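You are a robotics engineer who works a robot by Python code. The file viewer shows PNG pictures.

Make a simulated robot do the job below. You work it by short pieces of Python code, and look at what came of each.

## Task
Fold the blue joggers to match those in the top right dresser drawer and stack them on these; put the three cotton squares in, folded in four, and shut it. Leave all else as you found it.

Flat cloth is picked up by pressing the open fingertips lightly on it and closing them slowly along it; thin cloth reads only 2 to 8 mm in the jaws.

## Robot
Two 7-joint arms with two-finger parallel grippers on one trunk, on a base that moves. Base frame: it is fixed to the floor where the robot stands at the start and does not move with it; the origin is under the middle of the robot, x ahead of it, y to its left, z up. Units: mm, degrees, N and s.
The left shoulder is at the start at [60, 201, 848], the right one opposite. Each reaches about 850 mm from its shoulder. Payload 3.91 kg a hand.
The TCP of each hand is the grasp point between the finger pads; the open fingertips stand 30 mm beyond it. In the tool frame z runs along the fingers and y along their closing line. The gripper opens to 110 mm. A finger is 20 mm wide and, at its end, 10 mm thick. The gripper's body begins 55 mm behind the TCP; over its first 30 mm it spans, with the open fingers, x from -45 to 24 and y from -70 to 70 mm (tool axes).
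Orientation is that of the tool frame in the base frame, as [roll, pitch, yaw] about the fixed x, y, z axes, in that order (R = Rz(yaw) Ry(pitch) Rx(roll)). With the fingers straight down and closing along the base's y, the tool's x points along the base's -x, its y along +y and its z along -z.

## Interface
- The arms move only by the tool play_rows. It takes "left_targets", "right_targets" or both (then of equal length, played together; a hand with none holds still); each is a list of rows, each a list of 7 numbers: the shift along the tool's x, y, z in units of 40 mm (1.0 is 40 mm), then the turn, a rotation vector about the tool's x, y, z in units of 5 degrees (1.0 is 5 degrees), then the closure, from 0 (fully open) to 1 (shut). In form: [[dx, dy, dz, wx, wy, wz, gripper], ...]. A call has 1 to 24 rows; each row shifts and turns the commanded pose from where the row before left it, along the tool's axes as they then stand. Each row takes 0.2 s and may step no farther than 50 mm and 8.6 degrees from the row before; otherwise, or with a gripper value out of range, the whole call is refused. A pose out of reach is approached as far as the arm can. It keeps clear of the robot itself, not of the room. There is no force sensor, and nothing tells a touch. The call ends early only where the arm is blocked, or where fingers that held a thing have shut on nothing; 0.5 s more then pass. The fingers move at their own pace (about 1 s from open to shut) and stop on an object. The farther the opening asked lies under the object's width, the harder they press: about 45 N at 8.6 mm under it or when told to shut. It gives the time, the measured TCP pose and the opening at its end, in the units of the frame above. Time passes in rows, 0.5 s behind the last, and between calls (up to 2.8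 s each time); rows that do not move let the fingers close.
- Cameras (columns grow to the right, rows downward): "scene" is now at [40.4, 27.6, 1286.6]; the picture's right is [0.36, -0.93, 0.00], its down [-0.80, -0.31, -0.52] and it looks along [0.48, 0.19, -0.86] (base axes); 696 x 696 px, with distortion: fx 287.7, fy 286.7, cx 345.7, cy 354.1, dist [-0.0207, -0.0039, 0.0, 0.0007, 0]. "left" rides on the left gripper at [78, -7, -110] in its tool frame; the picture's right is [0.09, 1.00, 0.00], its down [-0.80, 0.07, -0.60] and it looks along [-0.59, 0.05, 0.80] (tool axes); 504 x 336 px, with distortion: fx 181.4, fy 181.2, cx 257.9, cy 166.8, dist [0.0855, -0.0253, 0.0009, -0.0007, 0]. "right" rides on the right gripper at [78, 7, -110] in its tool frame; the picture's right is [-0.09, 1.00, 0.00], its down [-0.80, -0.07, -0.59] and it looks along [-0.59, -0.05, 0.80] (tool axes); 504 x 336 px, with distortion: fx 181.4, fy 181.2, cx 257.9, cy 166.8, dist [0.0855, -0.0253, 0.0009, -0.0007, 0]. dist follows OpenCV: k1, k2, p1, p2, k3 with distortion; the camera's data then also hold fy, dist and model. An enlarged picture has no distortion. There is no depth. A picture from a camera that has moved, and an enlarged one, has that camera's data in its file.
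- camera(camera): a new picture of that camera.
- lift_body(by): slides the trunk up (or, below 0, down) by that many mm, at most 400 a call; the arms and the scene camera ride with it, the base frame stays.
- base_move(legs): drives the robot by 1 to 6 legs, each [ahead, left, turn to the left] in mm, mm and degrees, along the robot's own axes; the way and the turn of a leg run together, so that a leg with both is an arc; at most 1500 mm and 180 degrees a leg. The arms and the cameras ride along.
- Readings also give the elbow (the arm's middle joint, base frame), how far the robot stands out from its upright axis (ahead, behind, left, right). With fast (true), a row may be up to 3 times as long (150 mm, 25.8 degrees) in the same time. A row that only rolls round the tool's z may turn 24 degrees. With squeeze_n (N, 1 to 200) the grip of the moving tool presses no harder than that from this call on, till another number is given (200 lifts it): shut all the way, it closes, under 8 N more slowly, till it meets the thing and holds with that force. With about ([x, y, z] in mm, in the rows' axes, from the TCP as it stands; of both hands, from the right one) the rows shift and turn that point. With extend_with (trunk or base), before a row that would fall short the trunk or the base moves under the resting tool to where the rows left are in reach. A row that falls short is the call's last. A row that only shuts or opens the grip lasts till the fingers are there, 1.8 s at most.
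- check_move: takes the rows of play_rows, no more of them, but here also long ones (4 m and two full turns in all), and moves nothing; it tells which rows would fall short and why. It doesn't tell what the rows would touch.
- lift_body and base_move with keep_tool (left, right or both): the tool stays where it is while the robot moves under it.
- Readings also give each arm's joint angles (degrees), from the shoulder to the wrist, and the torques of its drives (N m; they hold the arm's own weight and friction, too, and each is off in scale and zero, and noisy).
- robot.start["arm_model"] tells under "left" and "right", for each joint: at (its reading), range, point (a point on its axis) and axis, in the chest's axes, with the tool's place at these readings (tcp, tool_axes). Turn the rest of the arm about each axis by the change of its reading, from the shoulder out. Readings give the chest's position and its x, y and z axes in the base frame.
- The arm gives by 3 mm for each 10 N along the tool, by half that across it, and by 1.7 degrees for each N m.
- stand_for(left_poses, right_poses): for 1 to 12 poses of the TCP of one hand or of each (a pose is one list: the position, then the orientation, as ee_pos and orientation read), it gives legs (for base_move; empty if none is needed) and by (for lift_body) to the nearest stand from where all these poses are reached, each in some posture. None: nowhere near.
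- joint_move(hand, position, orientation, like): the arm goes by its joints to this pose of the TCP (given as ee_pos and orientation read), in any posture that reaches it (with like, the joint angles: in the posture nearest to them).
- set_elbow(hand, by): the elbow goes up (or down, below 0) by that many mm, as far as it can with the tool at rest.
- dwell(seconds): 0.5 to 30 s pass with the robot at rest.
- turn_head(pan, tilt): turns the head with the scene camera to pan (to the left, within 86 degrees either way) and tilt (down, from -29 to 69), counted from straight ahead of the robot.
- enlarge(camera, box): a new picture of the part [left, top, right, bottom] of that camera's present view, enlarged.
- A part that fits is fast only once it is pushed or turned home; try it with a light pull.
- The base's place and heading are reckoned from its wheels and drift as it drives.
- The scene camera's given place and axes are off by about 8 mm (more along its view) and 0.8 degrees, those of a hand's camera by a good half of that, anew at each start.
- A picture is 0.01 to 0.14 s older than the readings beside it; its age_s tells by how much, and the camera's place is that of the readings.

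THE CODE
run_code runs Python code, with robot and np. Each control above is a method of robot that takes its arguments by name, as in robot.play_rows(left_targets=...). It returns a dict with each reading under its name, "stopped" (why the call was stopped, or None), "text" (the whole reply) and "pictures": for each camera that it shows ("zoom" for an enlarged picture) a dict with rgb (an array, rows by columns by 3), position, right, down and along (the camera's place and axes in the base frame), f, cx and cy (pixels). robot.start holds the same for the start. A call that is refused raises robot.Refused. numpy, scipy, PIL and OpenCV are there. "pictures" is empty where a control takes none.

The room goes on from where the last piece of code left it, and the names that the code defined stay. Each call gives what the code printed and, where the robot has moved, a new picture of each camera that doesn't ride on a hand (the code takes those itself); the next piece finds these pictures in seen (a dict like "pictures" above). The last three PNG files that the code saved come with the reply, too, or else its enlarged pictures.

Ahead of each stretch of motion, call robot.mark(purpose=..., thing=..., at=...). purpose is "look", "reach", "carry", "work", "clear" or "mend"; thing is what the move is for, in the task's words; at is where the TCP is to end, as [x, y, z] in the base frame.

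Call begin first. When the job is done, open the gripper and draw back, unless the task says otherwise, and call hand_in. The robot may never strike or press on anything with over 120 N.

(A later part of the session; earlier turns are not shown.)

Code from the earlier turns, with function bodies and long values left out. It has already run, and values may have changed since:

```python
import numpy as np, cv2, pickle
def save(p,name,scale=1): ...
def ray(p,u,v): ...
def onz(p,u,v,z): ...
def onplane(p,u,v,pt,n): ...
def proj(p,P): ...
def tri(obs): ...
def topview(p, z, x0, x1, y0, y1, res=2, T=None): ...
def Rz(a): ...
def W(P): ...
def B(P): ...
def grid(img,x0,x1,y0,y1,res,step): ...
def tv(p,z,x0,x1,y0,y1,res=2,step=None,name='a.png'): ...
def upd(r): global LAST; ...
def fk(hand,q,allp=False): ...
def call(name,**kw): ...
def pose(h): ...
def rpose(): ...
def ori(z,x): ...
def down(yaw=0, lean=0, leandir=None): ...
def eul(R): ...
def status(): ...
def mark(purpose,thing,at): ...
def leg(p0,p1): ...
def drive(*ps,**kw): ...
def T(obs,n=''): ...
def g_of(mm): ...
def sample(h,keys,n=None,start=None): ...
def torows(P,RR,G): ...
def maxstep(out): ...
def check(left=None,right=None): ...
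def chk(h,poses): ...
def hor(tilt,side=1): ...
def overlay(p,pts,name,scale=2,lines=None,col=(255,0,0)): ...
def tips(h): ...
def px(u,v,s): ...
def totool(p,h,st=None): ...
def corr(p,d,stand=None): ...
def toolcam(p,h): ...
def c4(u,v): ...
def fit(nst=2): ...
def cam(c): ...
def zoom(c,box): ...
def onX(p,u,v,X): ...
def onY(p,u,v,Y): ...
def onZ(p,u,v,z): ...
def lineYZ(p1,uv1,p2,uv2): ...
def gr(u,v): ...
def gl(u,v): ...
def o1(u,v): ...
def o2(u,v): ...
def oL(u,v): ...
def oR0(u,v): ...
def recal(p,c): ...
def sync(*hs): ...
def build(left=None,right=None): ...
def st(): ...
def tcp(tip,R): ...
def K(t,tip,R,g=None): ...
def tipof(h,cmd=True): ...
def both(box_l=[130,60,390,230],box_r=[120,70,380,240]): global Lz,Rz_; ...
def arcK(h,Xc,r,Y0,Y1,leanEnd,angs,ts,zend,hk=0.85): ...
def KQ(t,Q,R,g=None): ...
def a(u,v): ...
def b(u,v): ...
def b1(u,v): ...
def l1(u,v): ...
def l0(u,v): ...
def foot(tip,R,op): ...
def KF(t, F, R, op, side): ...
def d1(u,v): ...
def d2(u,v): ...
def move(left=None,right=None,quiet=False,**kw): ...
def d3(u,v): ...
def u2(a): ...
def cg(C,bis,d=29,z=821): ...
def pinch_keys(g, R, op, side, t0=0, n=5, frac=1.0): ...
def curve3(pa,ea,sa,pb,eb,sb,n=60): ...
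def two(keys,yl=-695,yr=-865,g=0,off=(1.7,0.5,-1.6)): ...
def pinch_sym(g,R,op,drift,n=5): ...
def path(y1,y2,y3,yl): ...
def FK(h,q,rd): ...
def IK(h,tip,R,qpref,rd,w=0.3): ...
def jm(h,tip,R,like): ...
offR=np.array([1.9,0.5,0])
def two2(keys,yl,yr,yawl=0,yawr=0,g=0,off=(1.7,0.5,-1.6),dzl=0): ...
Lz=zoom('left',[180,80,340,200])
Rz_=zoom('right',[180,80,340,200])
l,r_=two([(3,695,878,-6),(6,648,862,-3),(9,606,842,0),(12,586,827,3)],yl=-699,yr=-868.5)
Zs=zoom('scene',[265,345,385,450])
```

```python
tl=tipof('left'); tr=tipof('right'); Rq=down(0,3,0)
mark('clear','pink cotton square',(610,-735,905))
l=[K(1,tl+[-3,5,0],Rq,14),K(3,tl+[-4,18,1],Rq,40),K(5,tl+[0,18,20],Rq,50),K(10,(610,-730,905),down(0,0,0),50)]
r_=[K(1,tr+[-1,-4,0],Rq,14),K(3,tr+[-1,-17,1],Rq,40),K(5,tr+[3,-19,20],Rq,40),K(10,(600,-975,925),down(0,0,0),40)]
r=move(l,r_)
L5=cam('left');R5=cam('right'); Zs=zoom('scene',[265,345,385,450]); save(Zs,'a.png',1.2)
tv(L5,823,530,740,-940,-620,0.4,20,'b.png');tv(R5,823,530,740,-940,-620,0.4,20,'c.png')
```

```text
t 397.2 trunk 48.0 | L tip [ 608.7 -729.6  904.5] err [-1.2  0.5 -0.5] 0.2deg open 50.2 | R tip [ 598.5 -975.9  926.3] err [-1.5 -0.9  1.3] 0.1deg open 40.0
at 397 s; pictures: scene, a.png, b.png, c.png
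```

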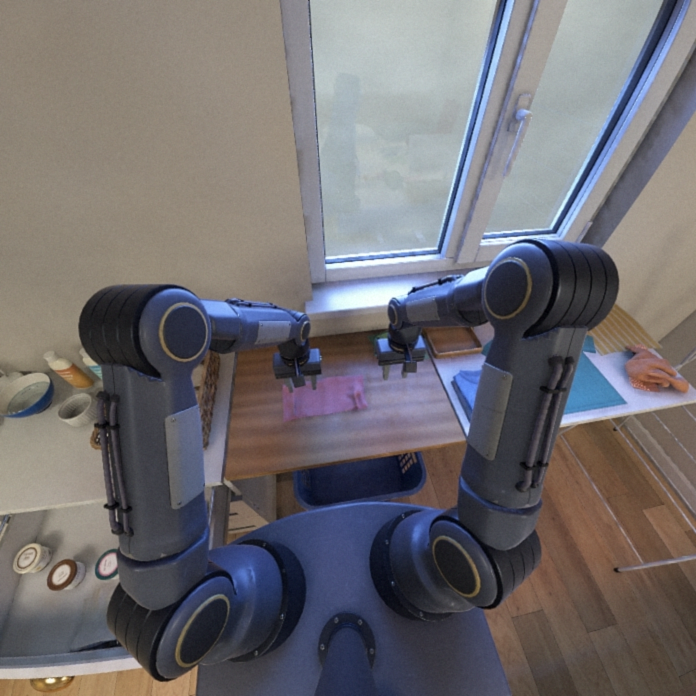

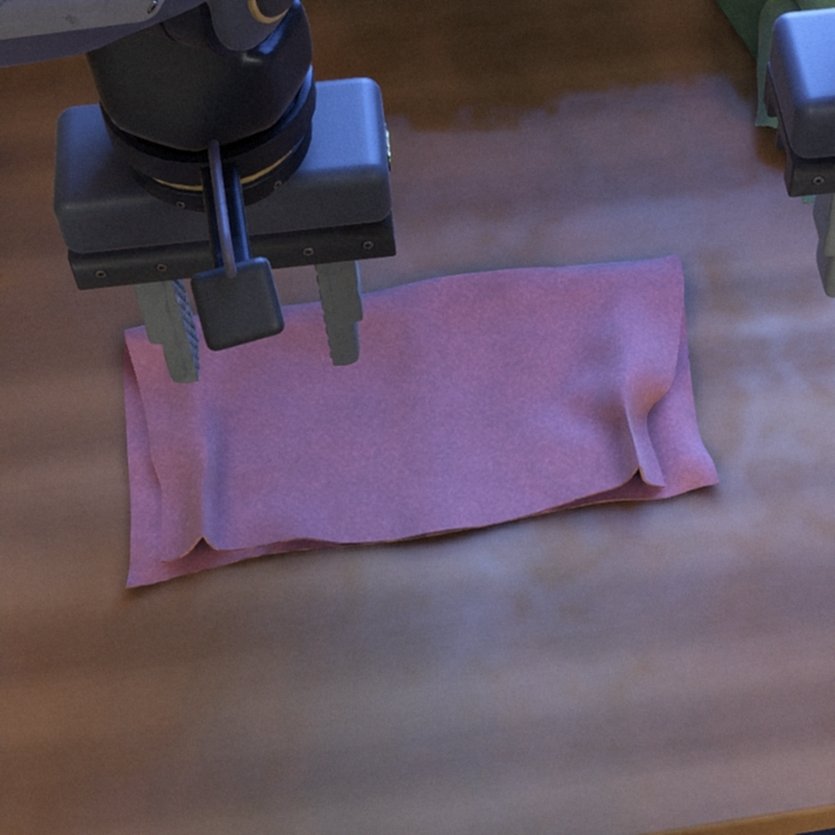

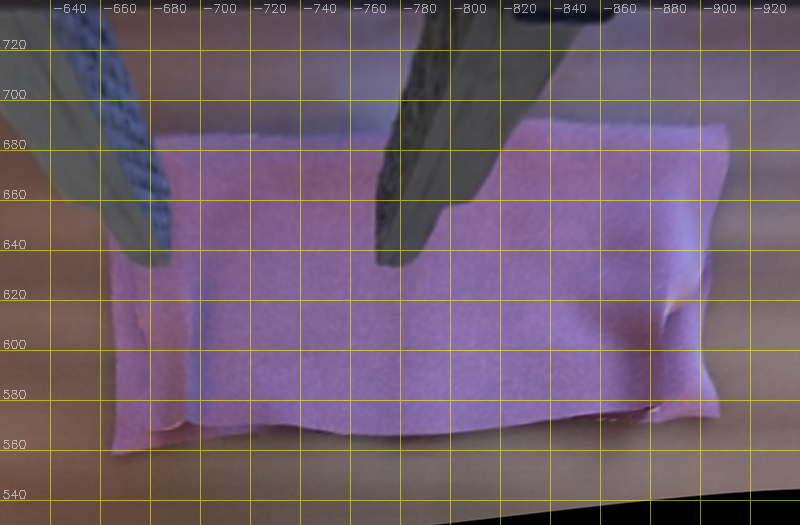

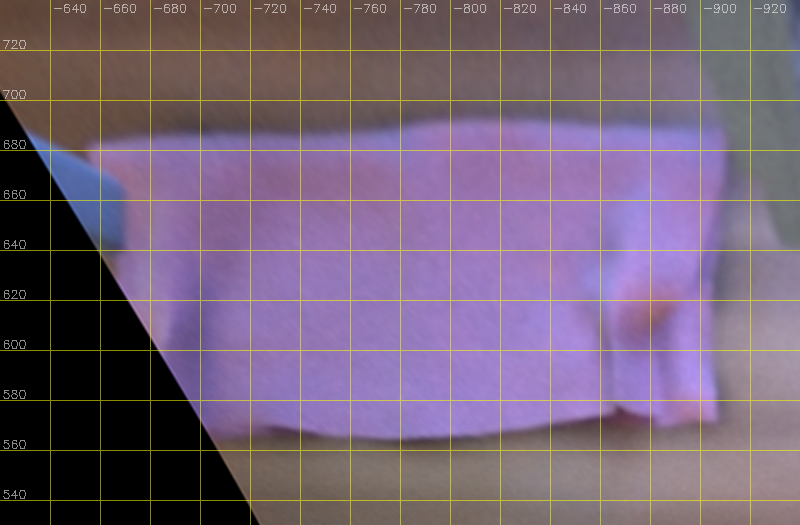

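```python
R0_=down(0,0,0); pL=np.array([585.,-700,821.0]); pR=np.array([589.,-868,819.6])+offR
mark('mend','pink cotton square',pL)
l=[K(4,pL+[0,0,24],R0_,20),K(6,pL,R0_,20),K(11,pL+[0,15,0],R0_,50),K(13,pL+[2,16,22],R0_,50),K(17,(615,-735,885),R0_,50)]
r_=[K(4,pR+[0,-3,26],R0_,20),K(6,pR,R0_,20),K(11,pR+[0,-15,0],R0_,50),K(13,pR+[2,-18,24],R0_,50),K(17,(600,-985,915),R0_,50)]
r=move(l,r_)
L5=cam('left');R5=cam('right'); Zs=zoom('scene',[265,345,385,450]); save(Zs,'a.png',1.2)
tv(L5,823,530,740,-940,-620,0.4,20,'b.png');tv(R5,823,530,740,-940,-620,0.4,20,'c.png')
```

```text
t 401.8 trunk 48.0 | L tip [ 613.9 -734.6  884.6] err [-1.   0.3 -0.4] 0.3deg open 49.9 | R tip [ 598.7 -985.7  916.6] err [-1.3 -0.8  1.6] 0.2deg open 49.7
at 402 s; pictures: scene, a.png, b.png, c.png
```

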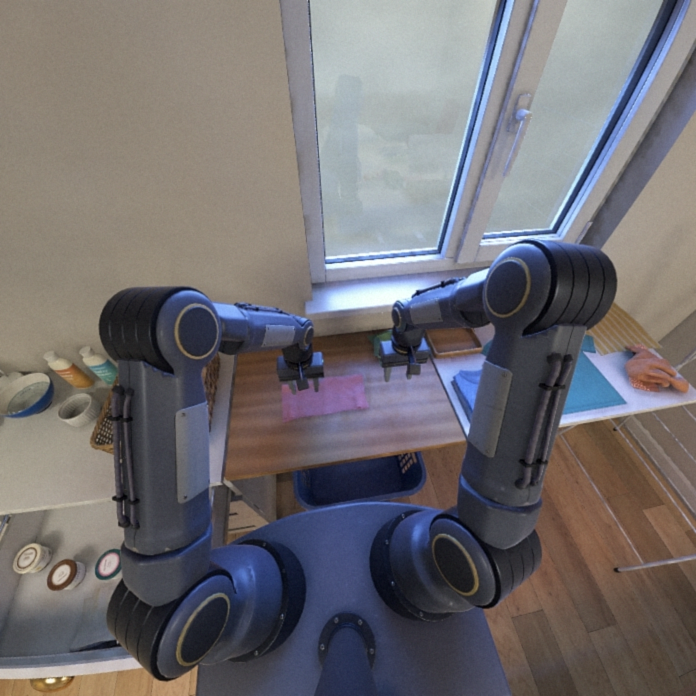

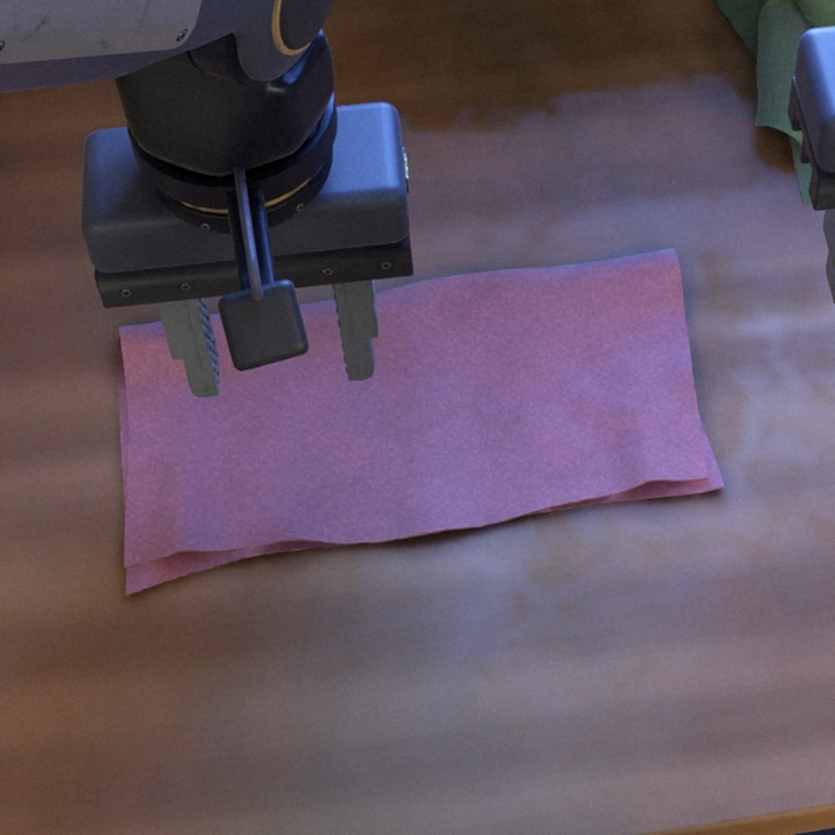

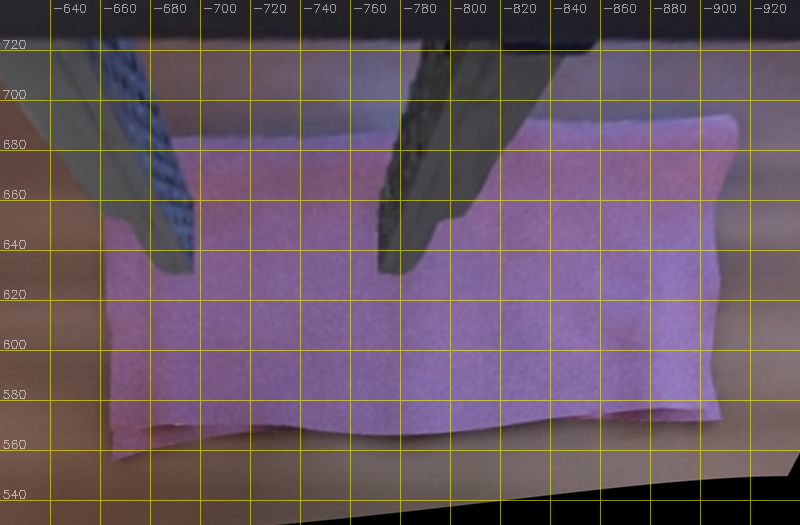

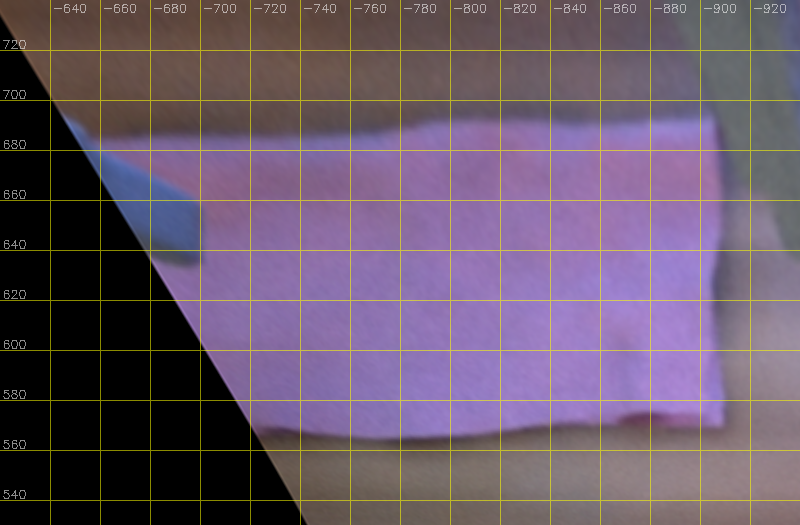

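```python
R0_=down(2,0,0); g=np.array([625.5,-785.,819.2])
mark('reach','pink cotton square',g)
r=move([K(3,g+[0,5,20],R0_,50),K(5,g,R0_,50)],None)
ks,e=pinch_sym(g,R0_,50,(-10,0,0),n=8)
r=move(ks,None)
Lz=zoom('left',[130,20,390,200]); save(Lz,'a.png',1.8)
mark('carry','pink cotton square',e+[0,0,38])
r=move([K(4,e+[0,0,38],R0_,0)],None)
Lz=zoom('left',[130,20,390,200]); save(Lz,'b.png',1.8)
Zs=zoom('scene',[275,350,375,440]); save(Zs,'c.png',1.2)
```

```text
t 403.1 trunk 48.0 | L tip [ 624.4 -784.3  821.9] err [-1.   0.6  2.7] 0.3deg open 49.7 | R tip [ 598.3 -985.4  917. ] err [-1.7 -0.5  2. ] 0.2deg open 49.7 
t 405.6 trunk 48.0 | L tip [ 616.4 -786.   822.3] err [ 0.6 -1.   3.1] 0.5deg open 8.1 | R tip [ 598.8 -985.7  916.5] err [-1.2 -0.8  1.5] 0.2deg open 49.7 
t 406.9 trunk 48.0 | L tip [ 614.3 -785.3  856.5] err [-1.3 -0.5 -0.7] 0.3deg open 3.4 | R tip [ 598.8 -985.7  916.7] err [-1.2 -0.8  1.7] 0.2deg open 49.7
at 407 s; pictures: scene, a.png, b.png, c.png
```

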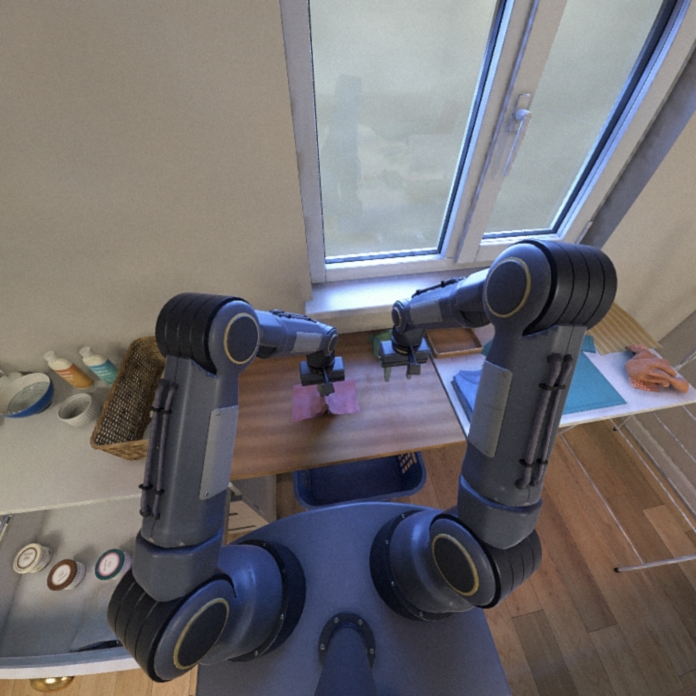

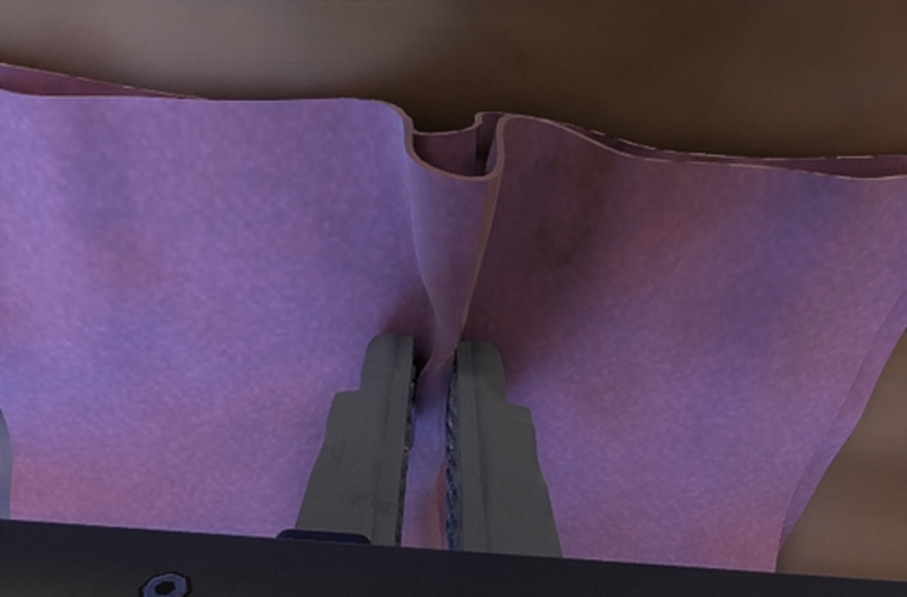

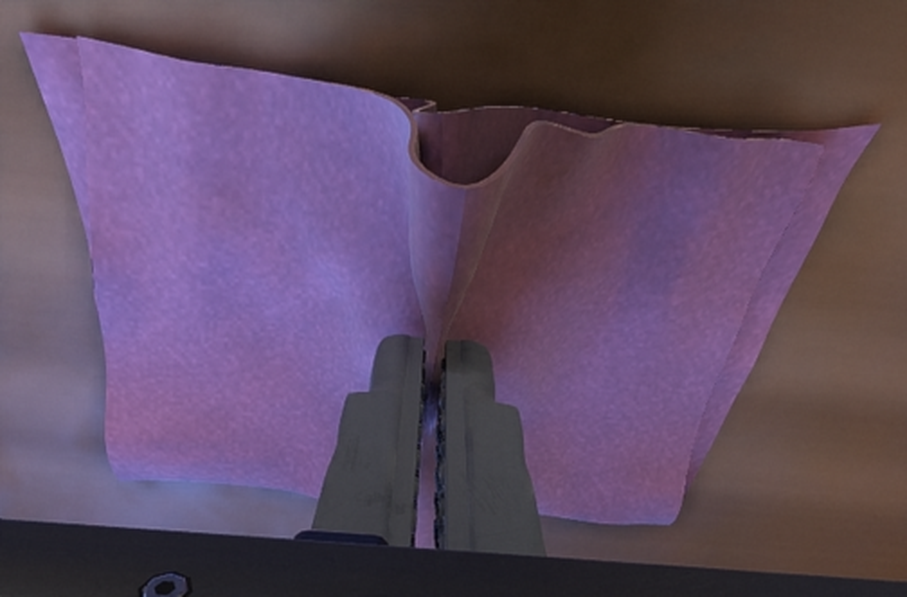

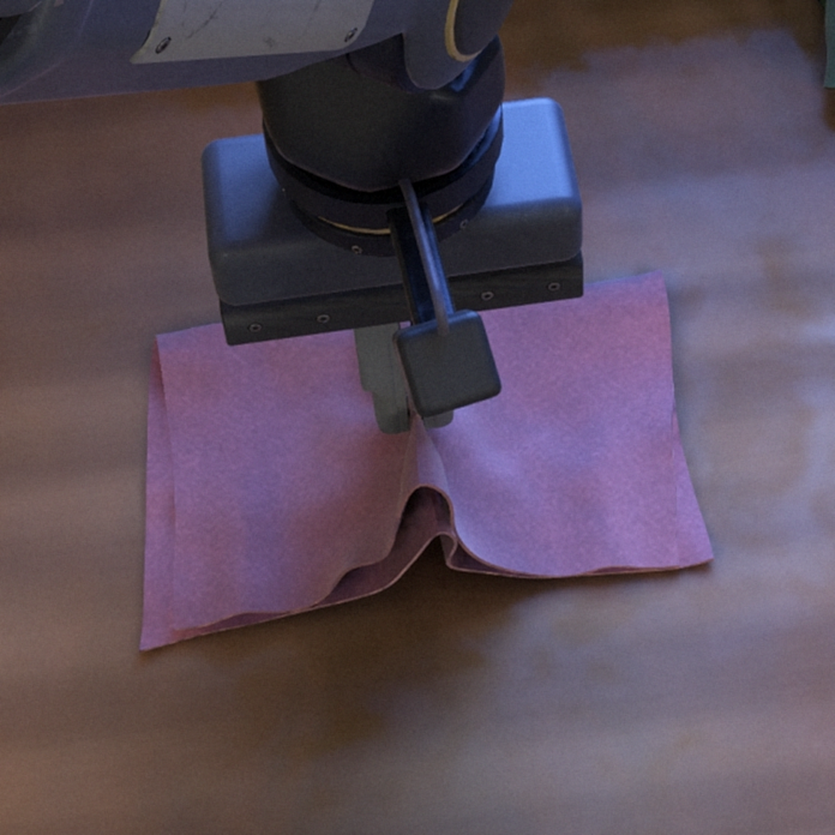

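```python
mark('carry','pink cotton square',e+[0,0,72])
r=move([K(4,e+[0,0,72],R0_,0)],None)
Lz=zoom('left',[130,20,390,200]); save(Lz,'b.png',1.8)
Zs=zoom('scene',[275,350,375,440]); save(Zs,'c.png',1.2)
```

```text
t 408.1 trunk 48.0 | L tip [ 614.1 -785.5  890.6] err [-1.5 -0.7 -0.6] 0.3deg open 3.4 | R tip [ 598.9 -985.7  916.6] err [-1.1 -0.8  1.6] 0.2deg open 49.7
at 408 s; pictures: scene, b.png, c.png
```

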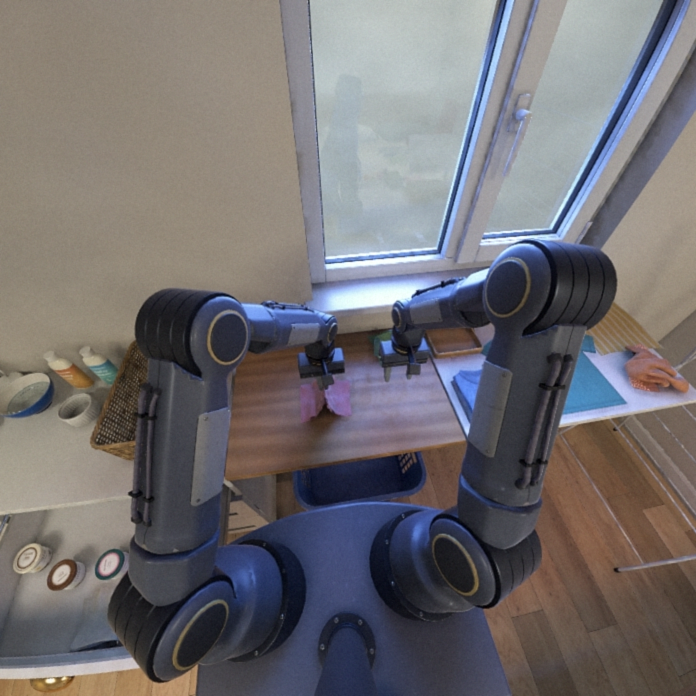

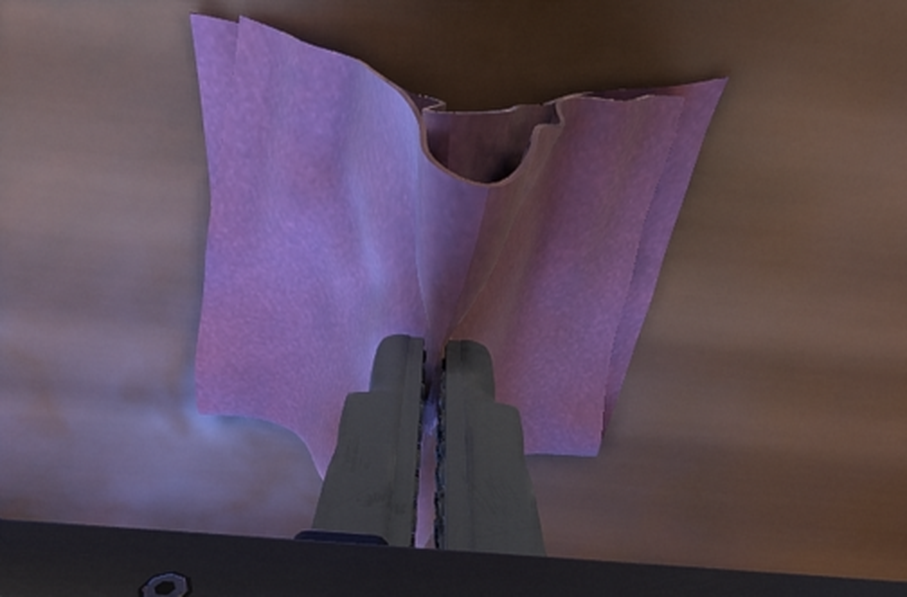

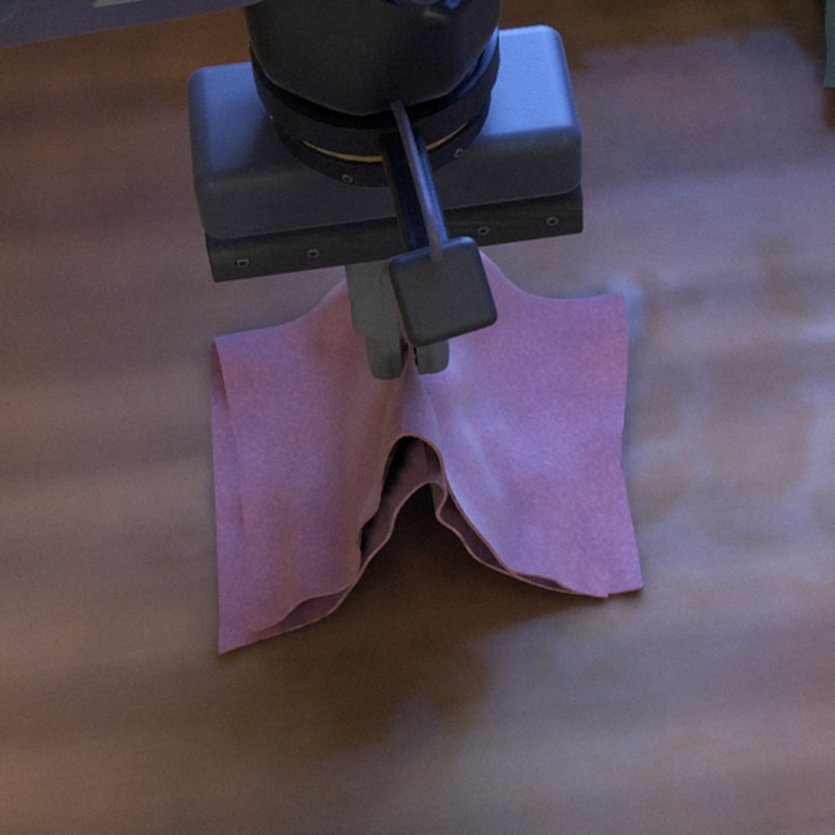

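```python
mark('carry','pink cotton square',(585,-765,975))
r=move([K(3,(612,-783,935),R0_,0),K(6,(585,-765,975),down(6,0,0),0)],None)
Lz=zoom('left',[150,20,370,190]); save(Lz,'a.png',1.8); Rz_=zoom('right',[330,20,500,200]); save(Rz_,'b.png',1.8)
Zs=zoom('scene',[265,345,365,440]); save(Zs,'c.png',1.2)
chk('left',[((420,-540,995),down(60,0,0)),((285,-320,955),down(120,0,0)),((190,40,800),down(180,0,0)),((185,45,715),down(180,0,0)),((185,-80,616),down(180,25,90))])
chk('left',[((420,-540,995),down(60,0,0)),((285,-320,955),down(120,0,0)),((190,-110,800),down(180,0,0)),((185,-110,715),down(180,0,0)),((185,-225,630),down(180,25,90))])
```

```text
t 409.7 trunk 48.0 | L tip [ 584.  -765.6  974.8] err [-1.1 -0.7 -0.2] 0.2deg open 3.4 | R tip [ 598.8 -985.6  916.6] err [-1.2 -0.7  1.6] 0.2deg open 49.7 
every row is in reach
every row is in reach
at 411 s; pictures: scene, a.png, b.png, c.png
```

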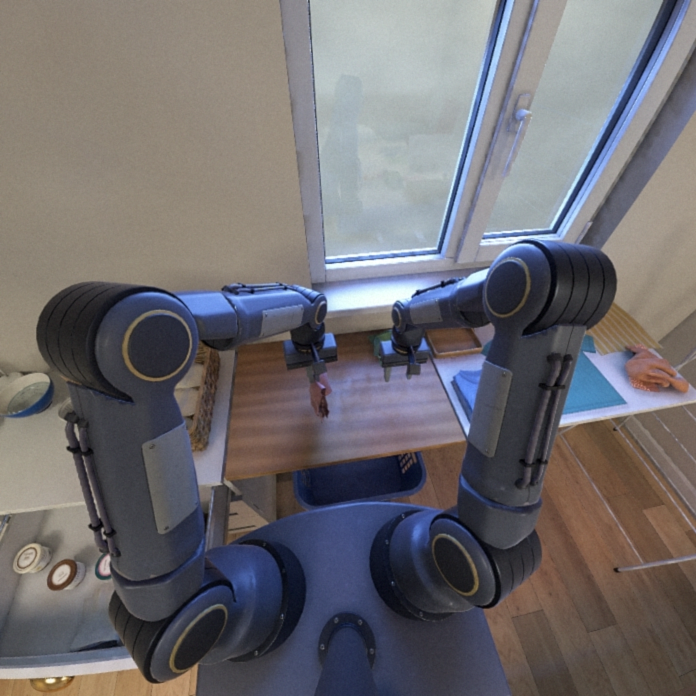

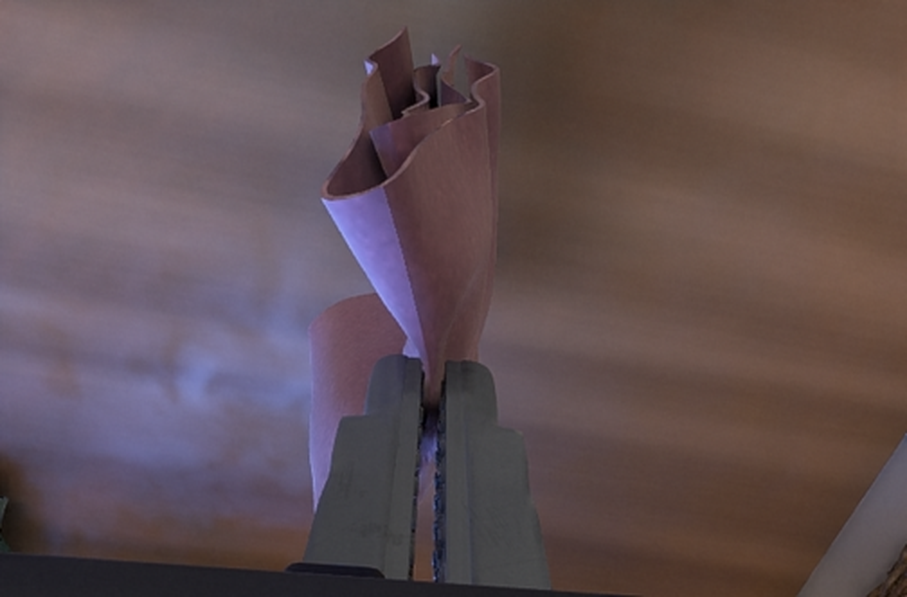

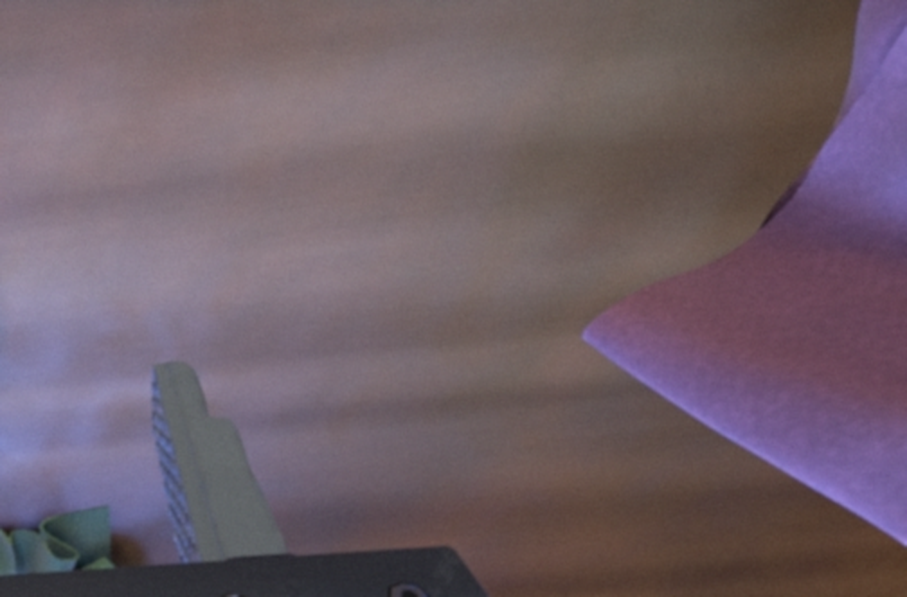

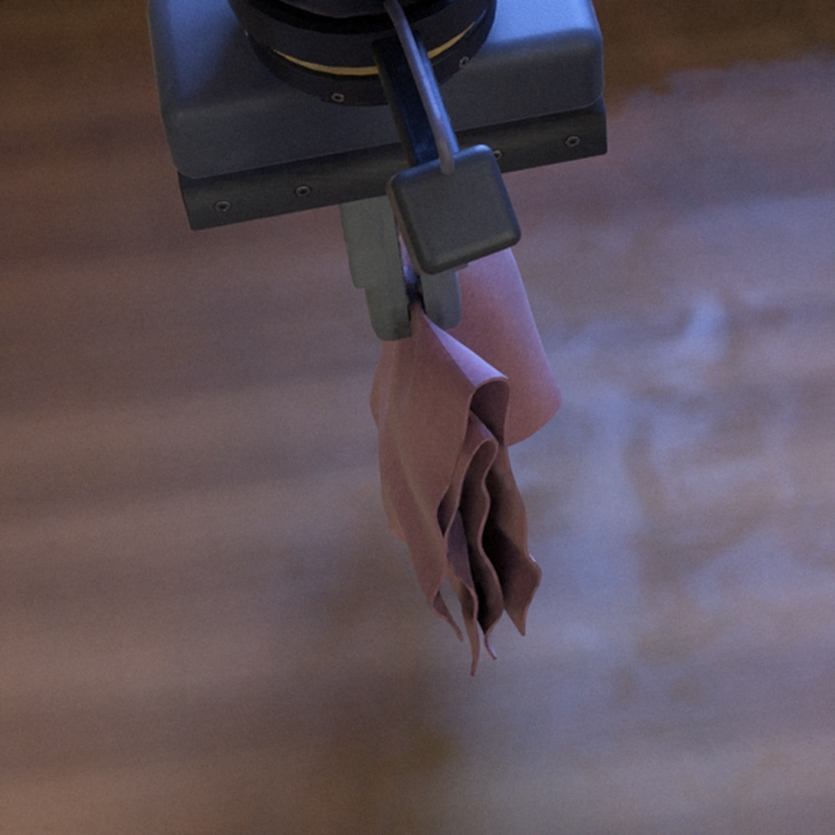

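```python
l=[K(7,(425,-545,995),down(55,0,0),0),K(14,(285,-300,955),down(110,0,0),0),K(20,(205,-20,860),down(160,0,0),0),K(24,(193,62,770),down(176,0,0),0)]
mark('carry','pink cotton square',(193,62,770))
r=move(l,None); status()
L5=cam('left'); save(L5,'a.png',2)
tv(L5,598,60,340,-280,140,0.6,20,'b.png')
```

```text
t 418.3 trunk 48.0 | L tip [193.   62.8 771.7] err [0.1 0.7 1.7] 0.3deg open 3.4 | R tip [ 598.3 -984.1  916.8] err [-1.7  0.9  1.8] 0.1deg open 49.7 
t 418.3 robot [ 125.  -780.     1.7] trunk [-542.0, 48.0] out [520.0, 290.0, 900.0, 310.0]
  left [193.1  62.7 801.7] z [-0.01, 0.0, -1.0] x [1.0, -0.07, -0.01] open 3.4 q [-86.5, -73.2, -126.9, 16.3, -54.1, 76.7, 94.0] elb [ 150.1 -239.6 1079. ]
  right [ 598.3 -984.1  946.8] z [0.0, 0.0, -1.0] x [-1.0, 0.0, 0.0] open 49.7 q [-13.9, 35.0, -18.6, 102.3, -13.4, 44.3, 9.9] elb [  382.  -1024.2  1375. ]
at 419 s; pictures: scene, a.png, b.png
```

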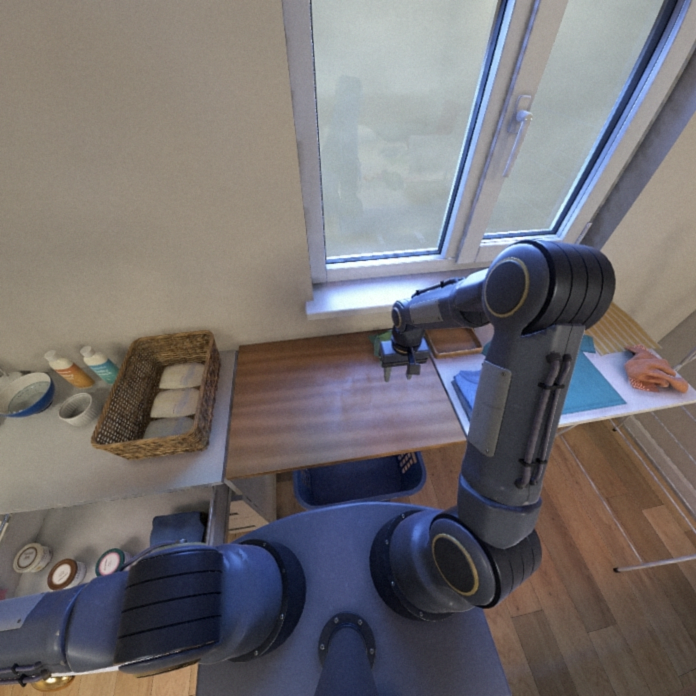

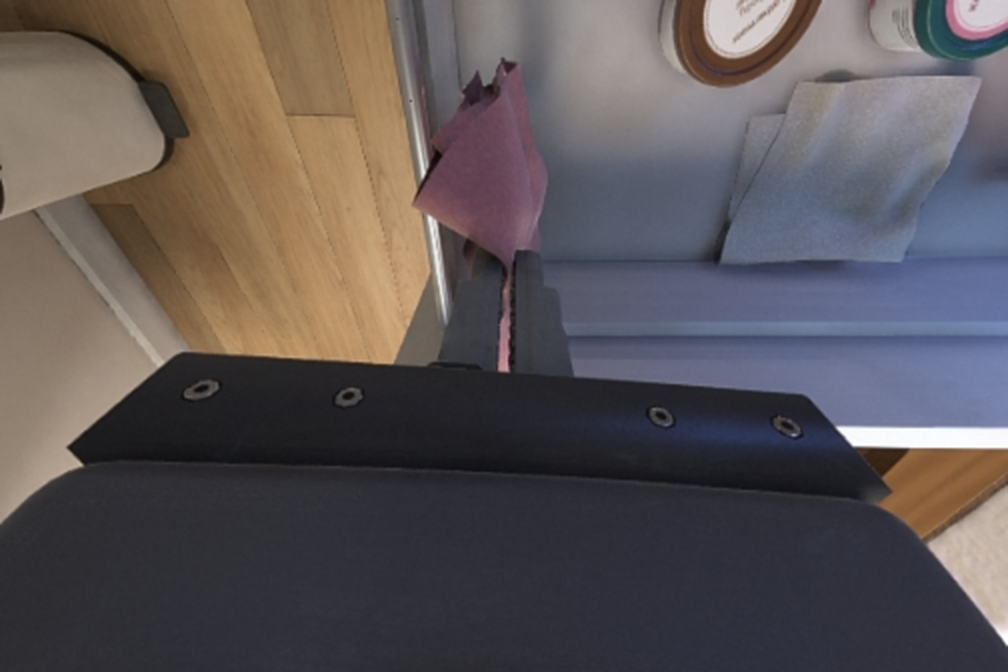

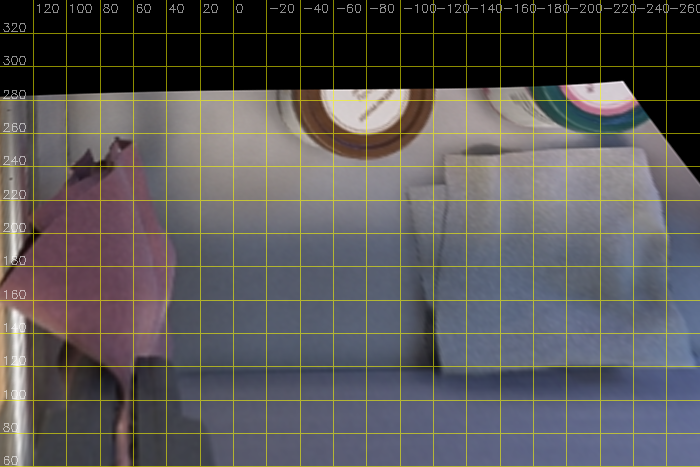

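```python
Y_=177
l=[K(3,(192,48,722),down(Y_,2,90),0),K(7,(189,-5,668),down(Y_,12,90),0),K(11,(186,-52,630),down(Y_,21,90),0),K(14,(185,-71,616),down(Y_,25,90),0)]
c=check(l,None)
if 'every row' in c['text']:
    mark('carry','pink cotton square',(185,-71,616))
    r=move(l,None); status()
    L5=cam('left'); save(L5,'a.png',2)
    tv(L5,606,90,290,-140,100,0.35,20,'b.png')
```

```text
{'left': (np.float64(21.6), np.float64(2.9))}
every row is in reach
t 422.2 trunk 48.0 | L tip [184.3 -69.7 617.2] err [-0.8  1.3  1.2] 0.2deg open 3.4 | R tip [ 598.2 -983.9  916.7] err [-1.8  1.1  1.7] 0.1deg open 49.7 
t 422.2 robot [ 125.  -780.     1.7] trunk [-542.0, 48.0] out [520.0, 290.0, 720.0, 310.0]
  left [184.2 -82.4 644.4] z [0.0, 0.42, -0.91] x [1.0, -0.05, -0.02] open 3.4 q [-59.4, -79.8, -125.3, 83.6, -131.1, 35.5, 172.2] elb [   2.1 -291.5 1055. ]
  right [ 598.2 -983.9  946.7] z [0.0, 0.0, -1.0] x [-1.0, 0.0, 0.0] open 49.7 q [-14.1, 34.8, -18.6, 102.2, -13.5, 44.7, 10.0] elb [  380.6 -1024.3  1373. ]
at 422 s; pictures: scene, a.png, b.png
```

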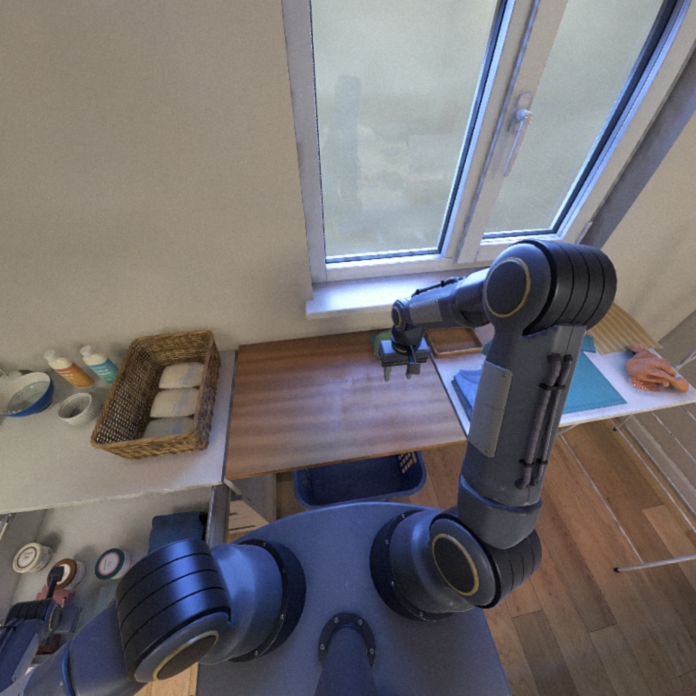

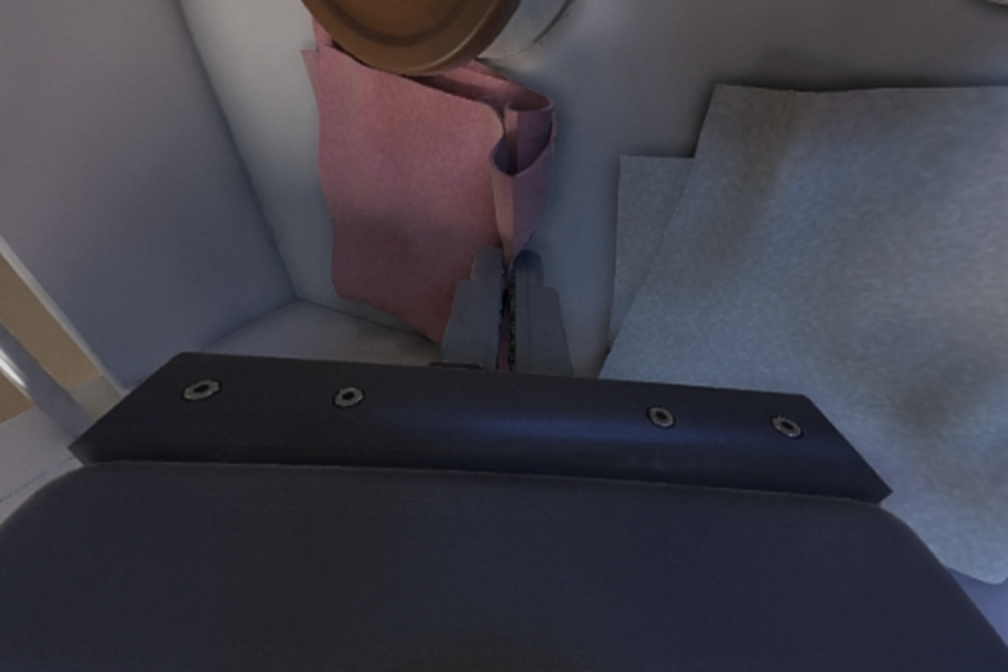

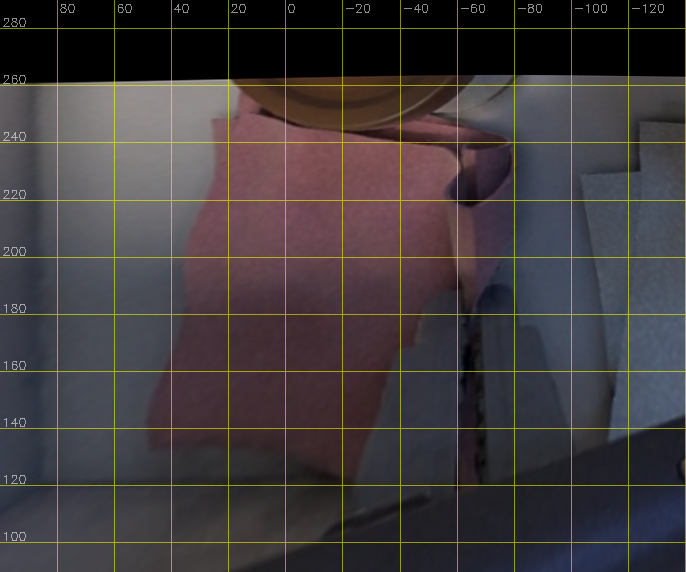

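```python
Rl=down(Y_,24,90)
l=[K(1,(184.5,-77,617),Rl,14),K(3,(184,-89,620),Rl,28),K(5,(184,-108,636),down(Y_-3,21,90),30),K(9,(192,-115,715),down(Y_-10,10,90),30),K(12,(205,-110,800),down(Y_-17,2,90),30)]
c=check(l,None)
if 'every row' in c['text']:
    mark('clear','pink cotton square',(205,-110,800))
    r=move(l,None); status()
    Lz=zoom('left',[110,0,340,160]); save(Lz,'a.png',2); Lp1=Lz
    tv(Lz,606,90,290,-260,100,0.4,20,'b.png')
```

```text
{'left': (np.float64(34.6), np.float64(4.1))}
every row is in reach
t 425.1 trunk 48.0 | L tip [ 205.1 -108.9  801.7] err [0.2 1.  1.7] 0.4deg open 30.7 | R tip [ 598.4 -983.8  916.8] err [-1.6  1.2  1.8] 0.1deg open 49.7 
t 425.1 robot [ 125.  -780.     1.7] trunk [-542.0, 48.0] out [520.0, 290.0, 720.0, 310.0]
  left [ 205.2 -110.   831.7] z [-0.0, 0.04, -1.0] x [0.94, -0.35, -0.01] open 30.7 q [-54.5, -56.0, -110.7, 89.5, -71.6, 57.6, 117.4] elb [   9.3 -301.6 1198. ]
  right [ 598.4 -983.8  946.8] z [0.0, 0.0, -1.0] x [-1.0, 0.0, 0.0] open 49.7 q [-14.0, 35.1, -18.6, 102.2, -13.4, 44.3, 10.0] elb [  382.  -1024.2  1375. ]
at 425 s; pictures: scene, a.png, b.png
```

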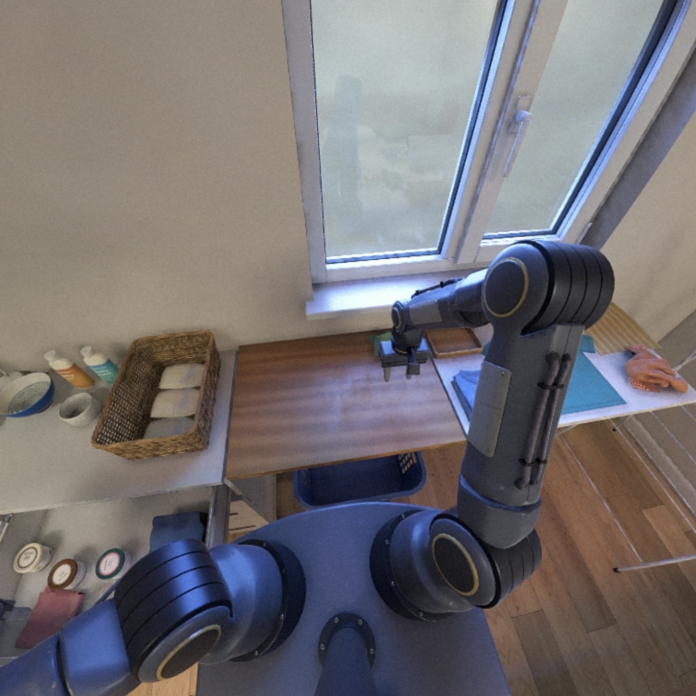

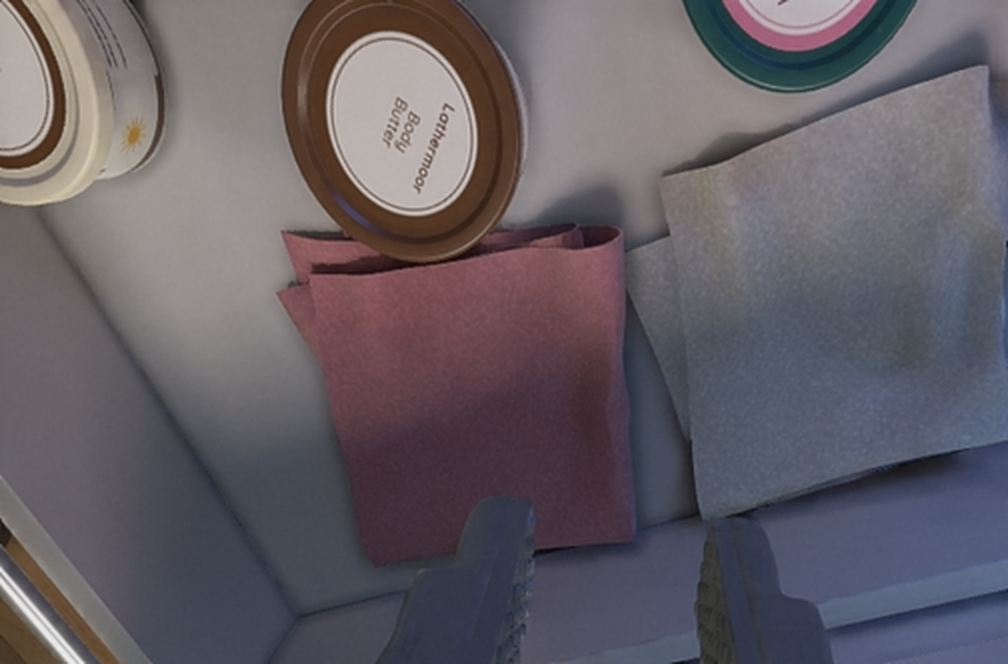

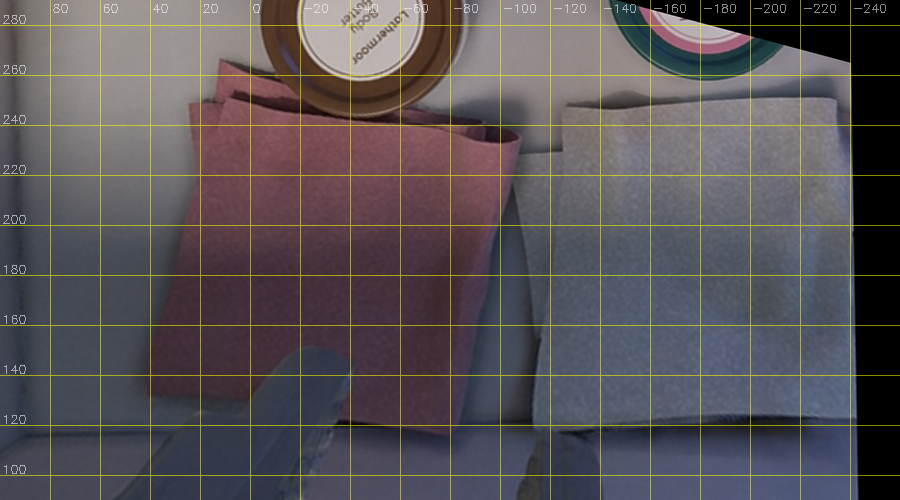

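```python
RR=down(1,6,1); gR=np.array([735.5,-1114,818.7])+offR
l=[K(7,(280,-290,950),down(112,0,0),30),K(14,(420,-520,995),down(58,0,0),30),K(21,(540,-700,960),down(0,0,0),30)]
r_=[K(10,(670,-1060,900),down(0,4,0),30),K(21,gR+[-12,3,32],RR,30)]
c=check(l,r_)
if 'every row' in c['text']:
    mark('reach','green cotton square',gR+[-12,3,32])
    r=move(l,r_); status()
    Rz_=zoom('right',[180,80,340,200]); overlay(Rz_,[],'a.png',1.8,lines=foot(gR-offR+[0,0,3],RR,30))
```

```text
{'left': (np.float64(41.7), np.float64(10.2)), 'right': (np.float64(12.2), np.float64(0.5))}
every row is in reach
t 432.6 trunk 48.0 | L tip [ 539.5 -699.2  960. ] err [-0.3  0.6  0. ] 0.5deg open 30.7 | R tip [  724.2 -1112.5   851.4] err [-1.2 -1.9  0.7] 0.2deg open 30.7 
t 432.6 robot [ 125.  -780.     1.7] trunk [-542.0, 48.0] out [620.0, 290.0, 300.0, 410.0]
  left [ 539.7 -699.4  990. ] z [-0.01, 0.01, -1.0] x [-1.0, -0.0, 0.01] open 30.7 q [-51.1, 38.4, -35.8, 106.1, 3.2, 48.8, 16.4] elb [ 313.8 -634.1 1403. ]
  right [  721.  -1112.4   881.2] z [0.11, -0.0, -0.99] x [-0.99, -0.02, -0.11] open 30.7 q [8.0, 51.4, -13.9, 73.2, -9.7, 44.8, -9.9] elb [  457. -1078.  1283.]
at 433 s; pictures: scene, a.png
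```

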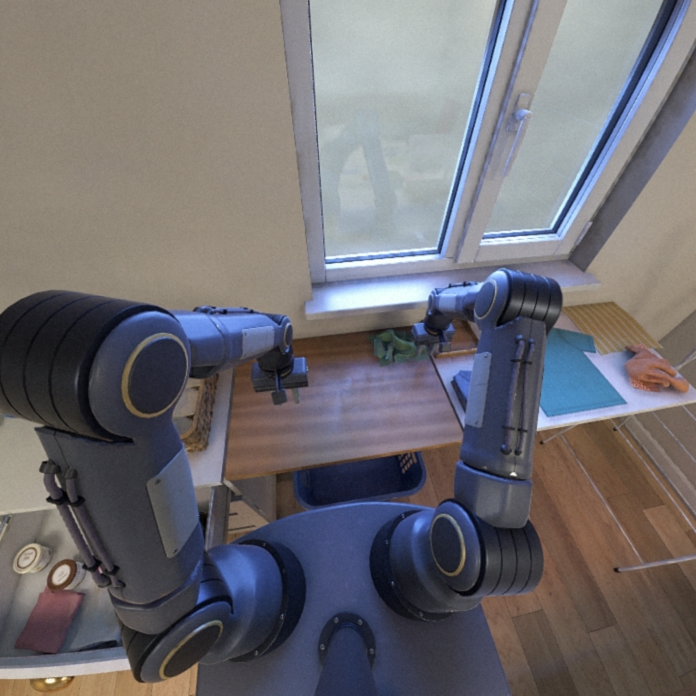

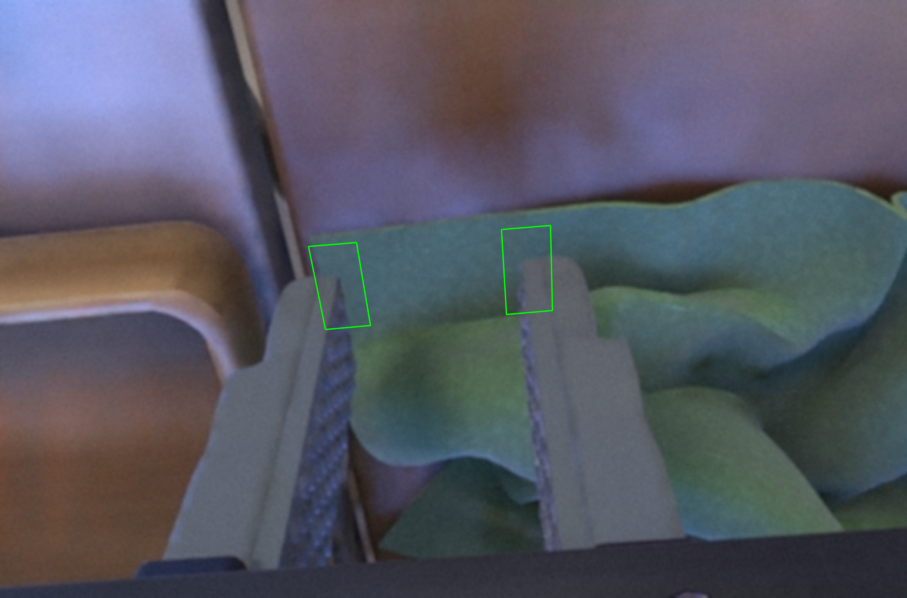

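```python
gR=np.array([735.8,-1112.3,819.0])
mark('reach','green cotton square',gR)
r=move(None,[K(2,gR+[-9,0,12],RR,30.7),K(4,gR+[-1,0,6],RR,30.7),K(5,gR,RR,30.7)])
Rz_=zoom('right',[180,80,340,200]); save(Rz_,'a.png',1.5)
ks,eR=pinch_keys(gR,RR,30,+1,frac=0.8)
r=move(None,ks)
Rz_=zoom('right',[180,80,340,200]); save(Rz_,'b.png',1.5)
if r['right_opening']>1:
    mark('work','green cotton square',(560,-1105,860))
    r=move(None,[K(2,eR+[-12,0,12],RR,0),K(6,(650,-1108,870),down(0,4,0),0),K(10,(560,-1105,860),down(-8,0,0),0)])
    Zs=zoom('scene',[340,315,460,435]); save(Zs,'c.png',1.2)
```

```text
t 433.9 trunk 48.0 | L tip [ 539.1 -699.1  960.2] err [-0.7  0.7  0.2] 0.4deg open 30.7 | R tip [  734.9 -1114.    822.4] err [-1.  -1.7  3.4] 0.2deg open 30.4 
t 435.5 trunk 48.0 | L tip [ 539.5 -699.1  960. ] err [-0.3  0.7  0. ] 0.5deg open 30.7 | R tip [  735.6 -1103.7   822.4] err [-0.1 -2.1  3.4] 0.3deg open 2.3 
t 438.7 trunk 48.0 | L tip [ 539.5 -699.1  960. ] err [-0.3  0.7  0. ] 0.5deg open 30.7 | R tip [  558.4 -1105.8   861.1] err [-1.5 -0.8  1.1] 0.2deg open 2.3
at 439 s; pictures: scene, a.png, b.png, c.png
```

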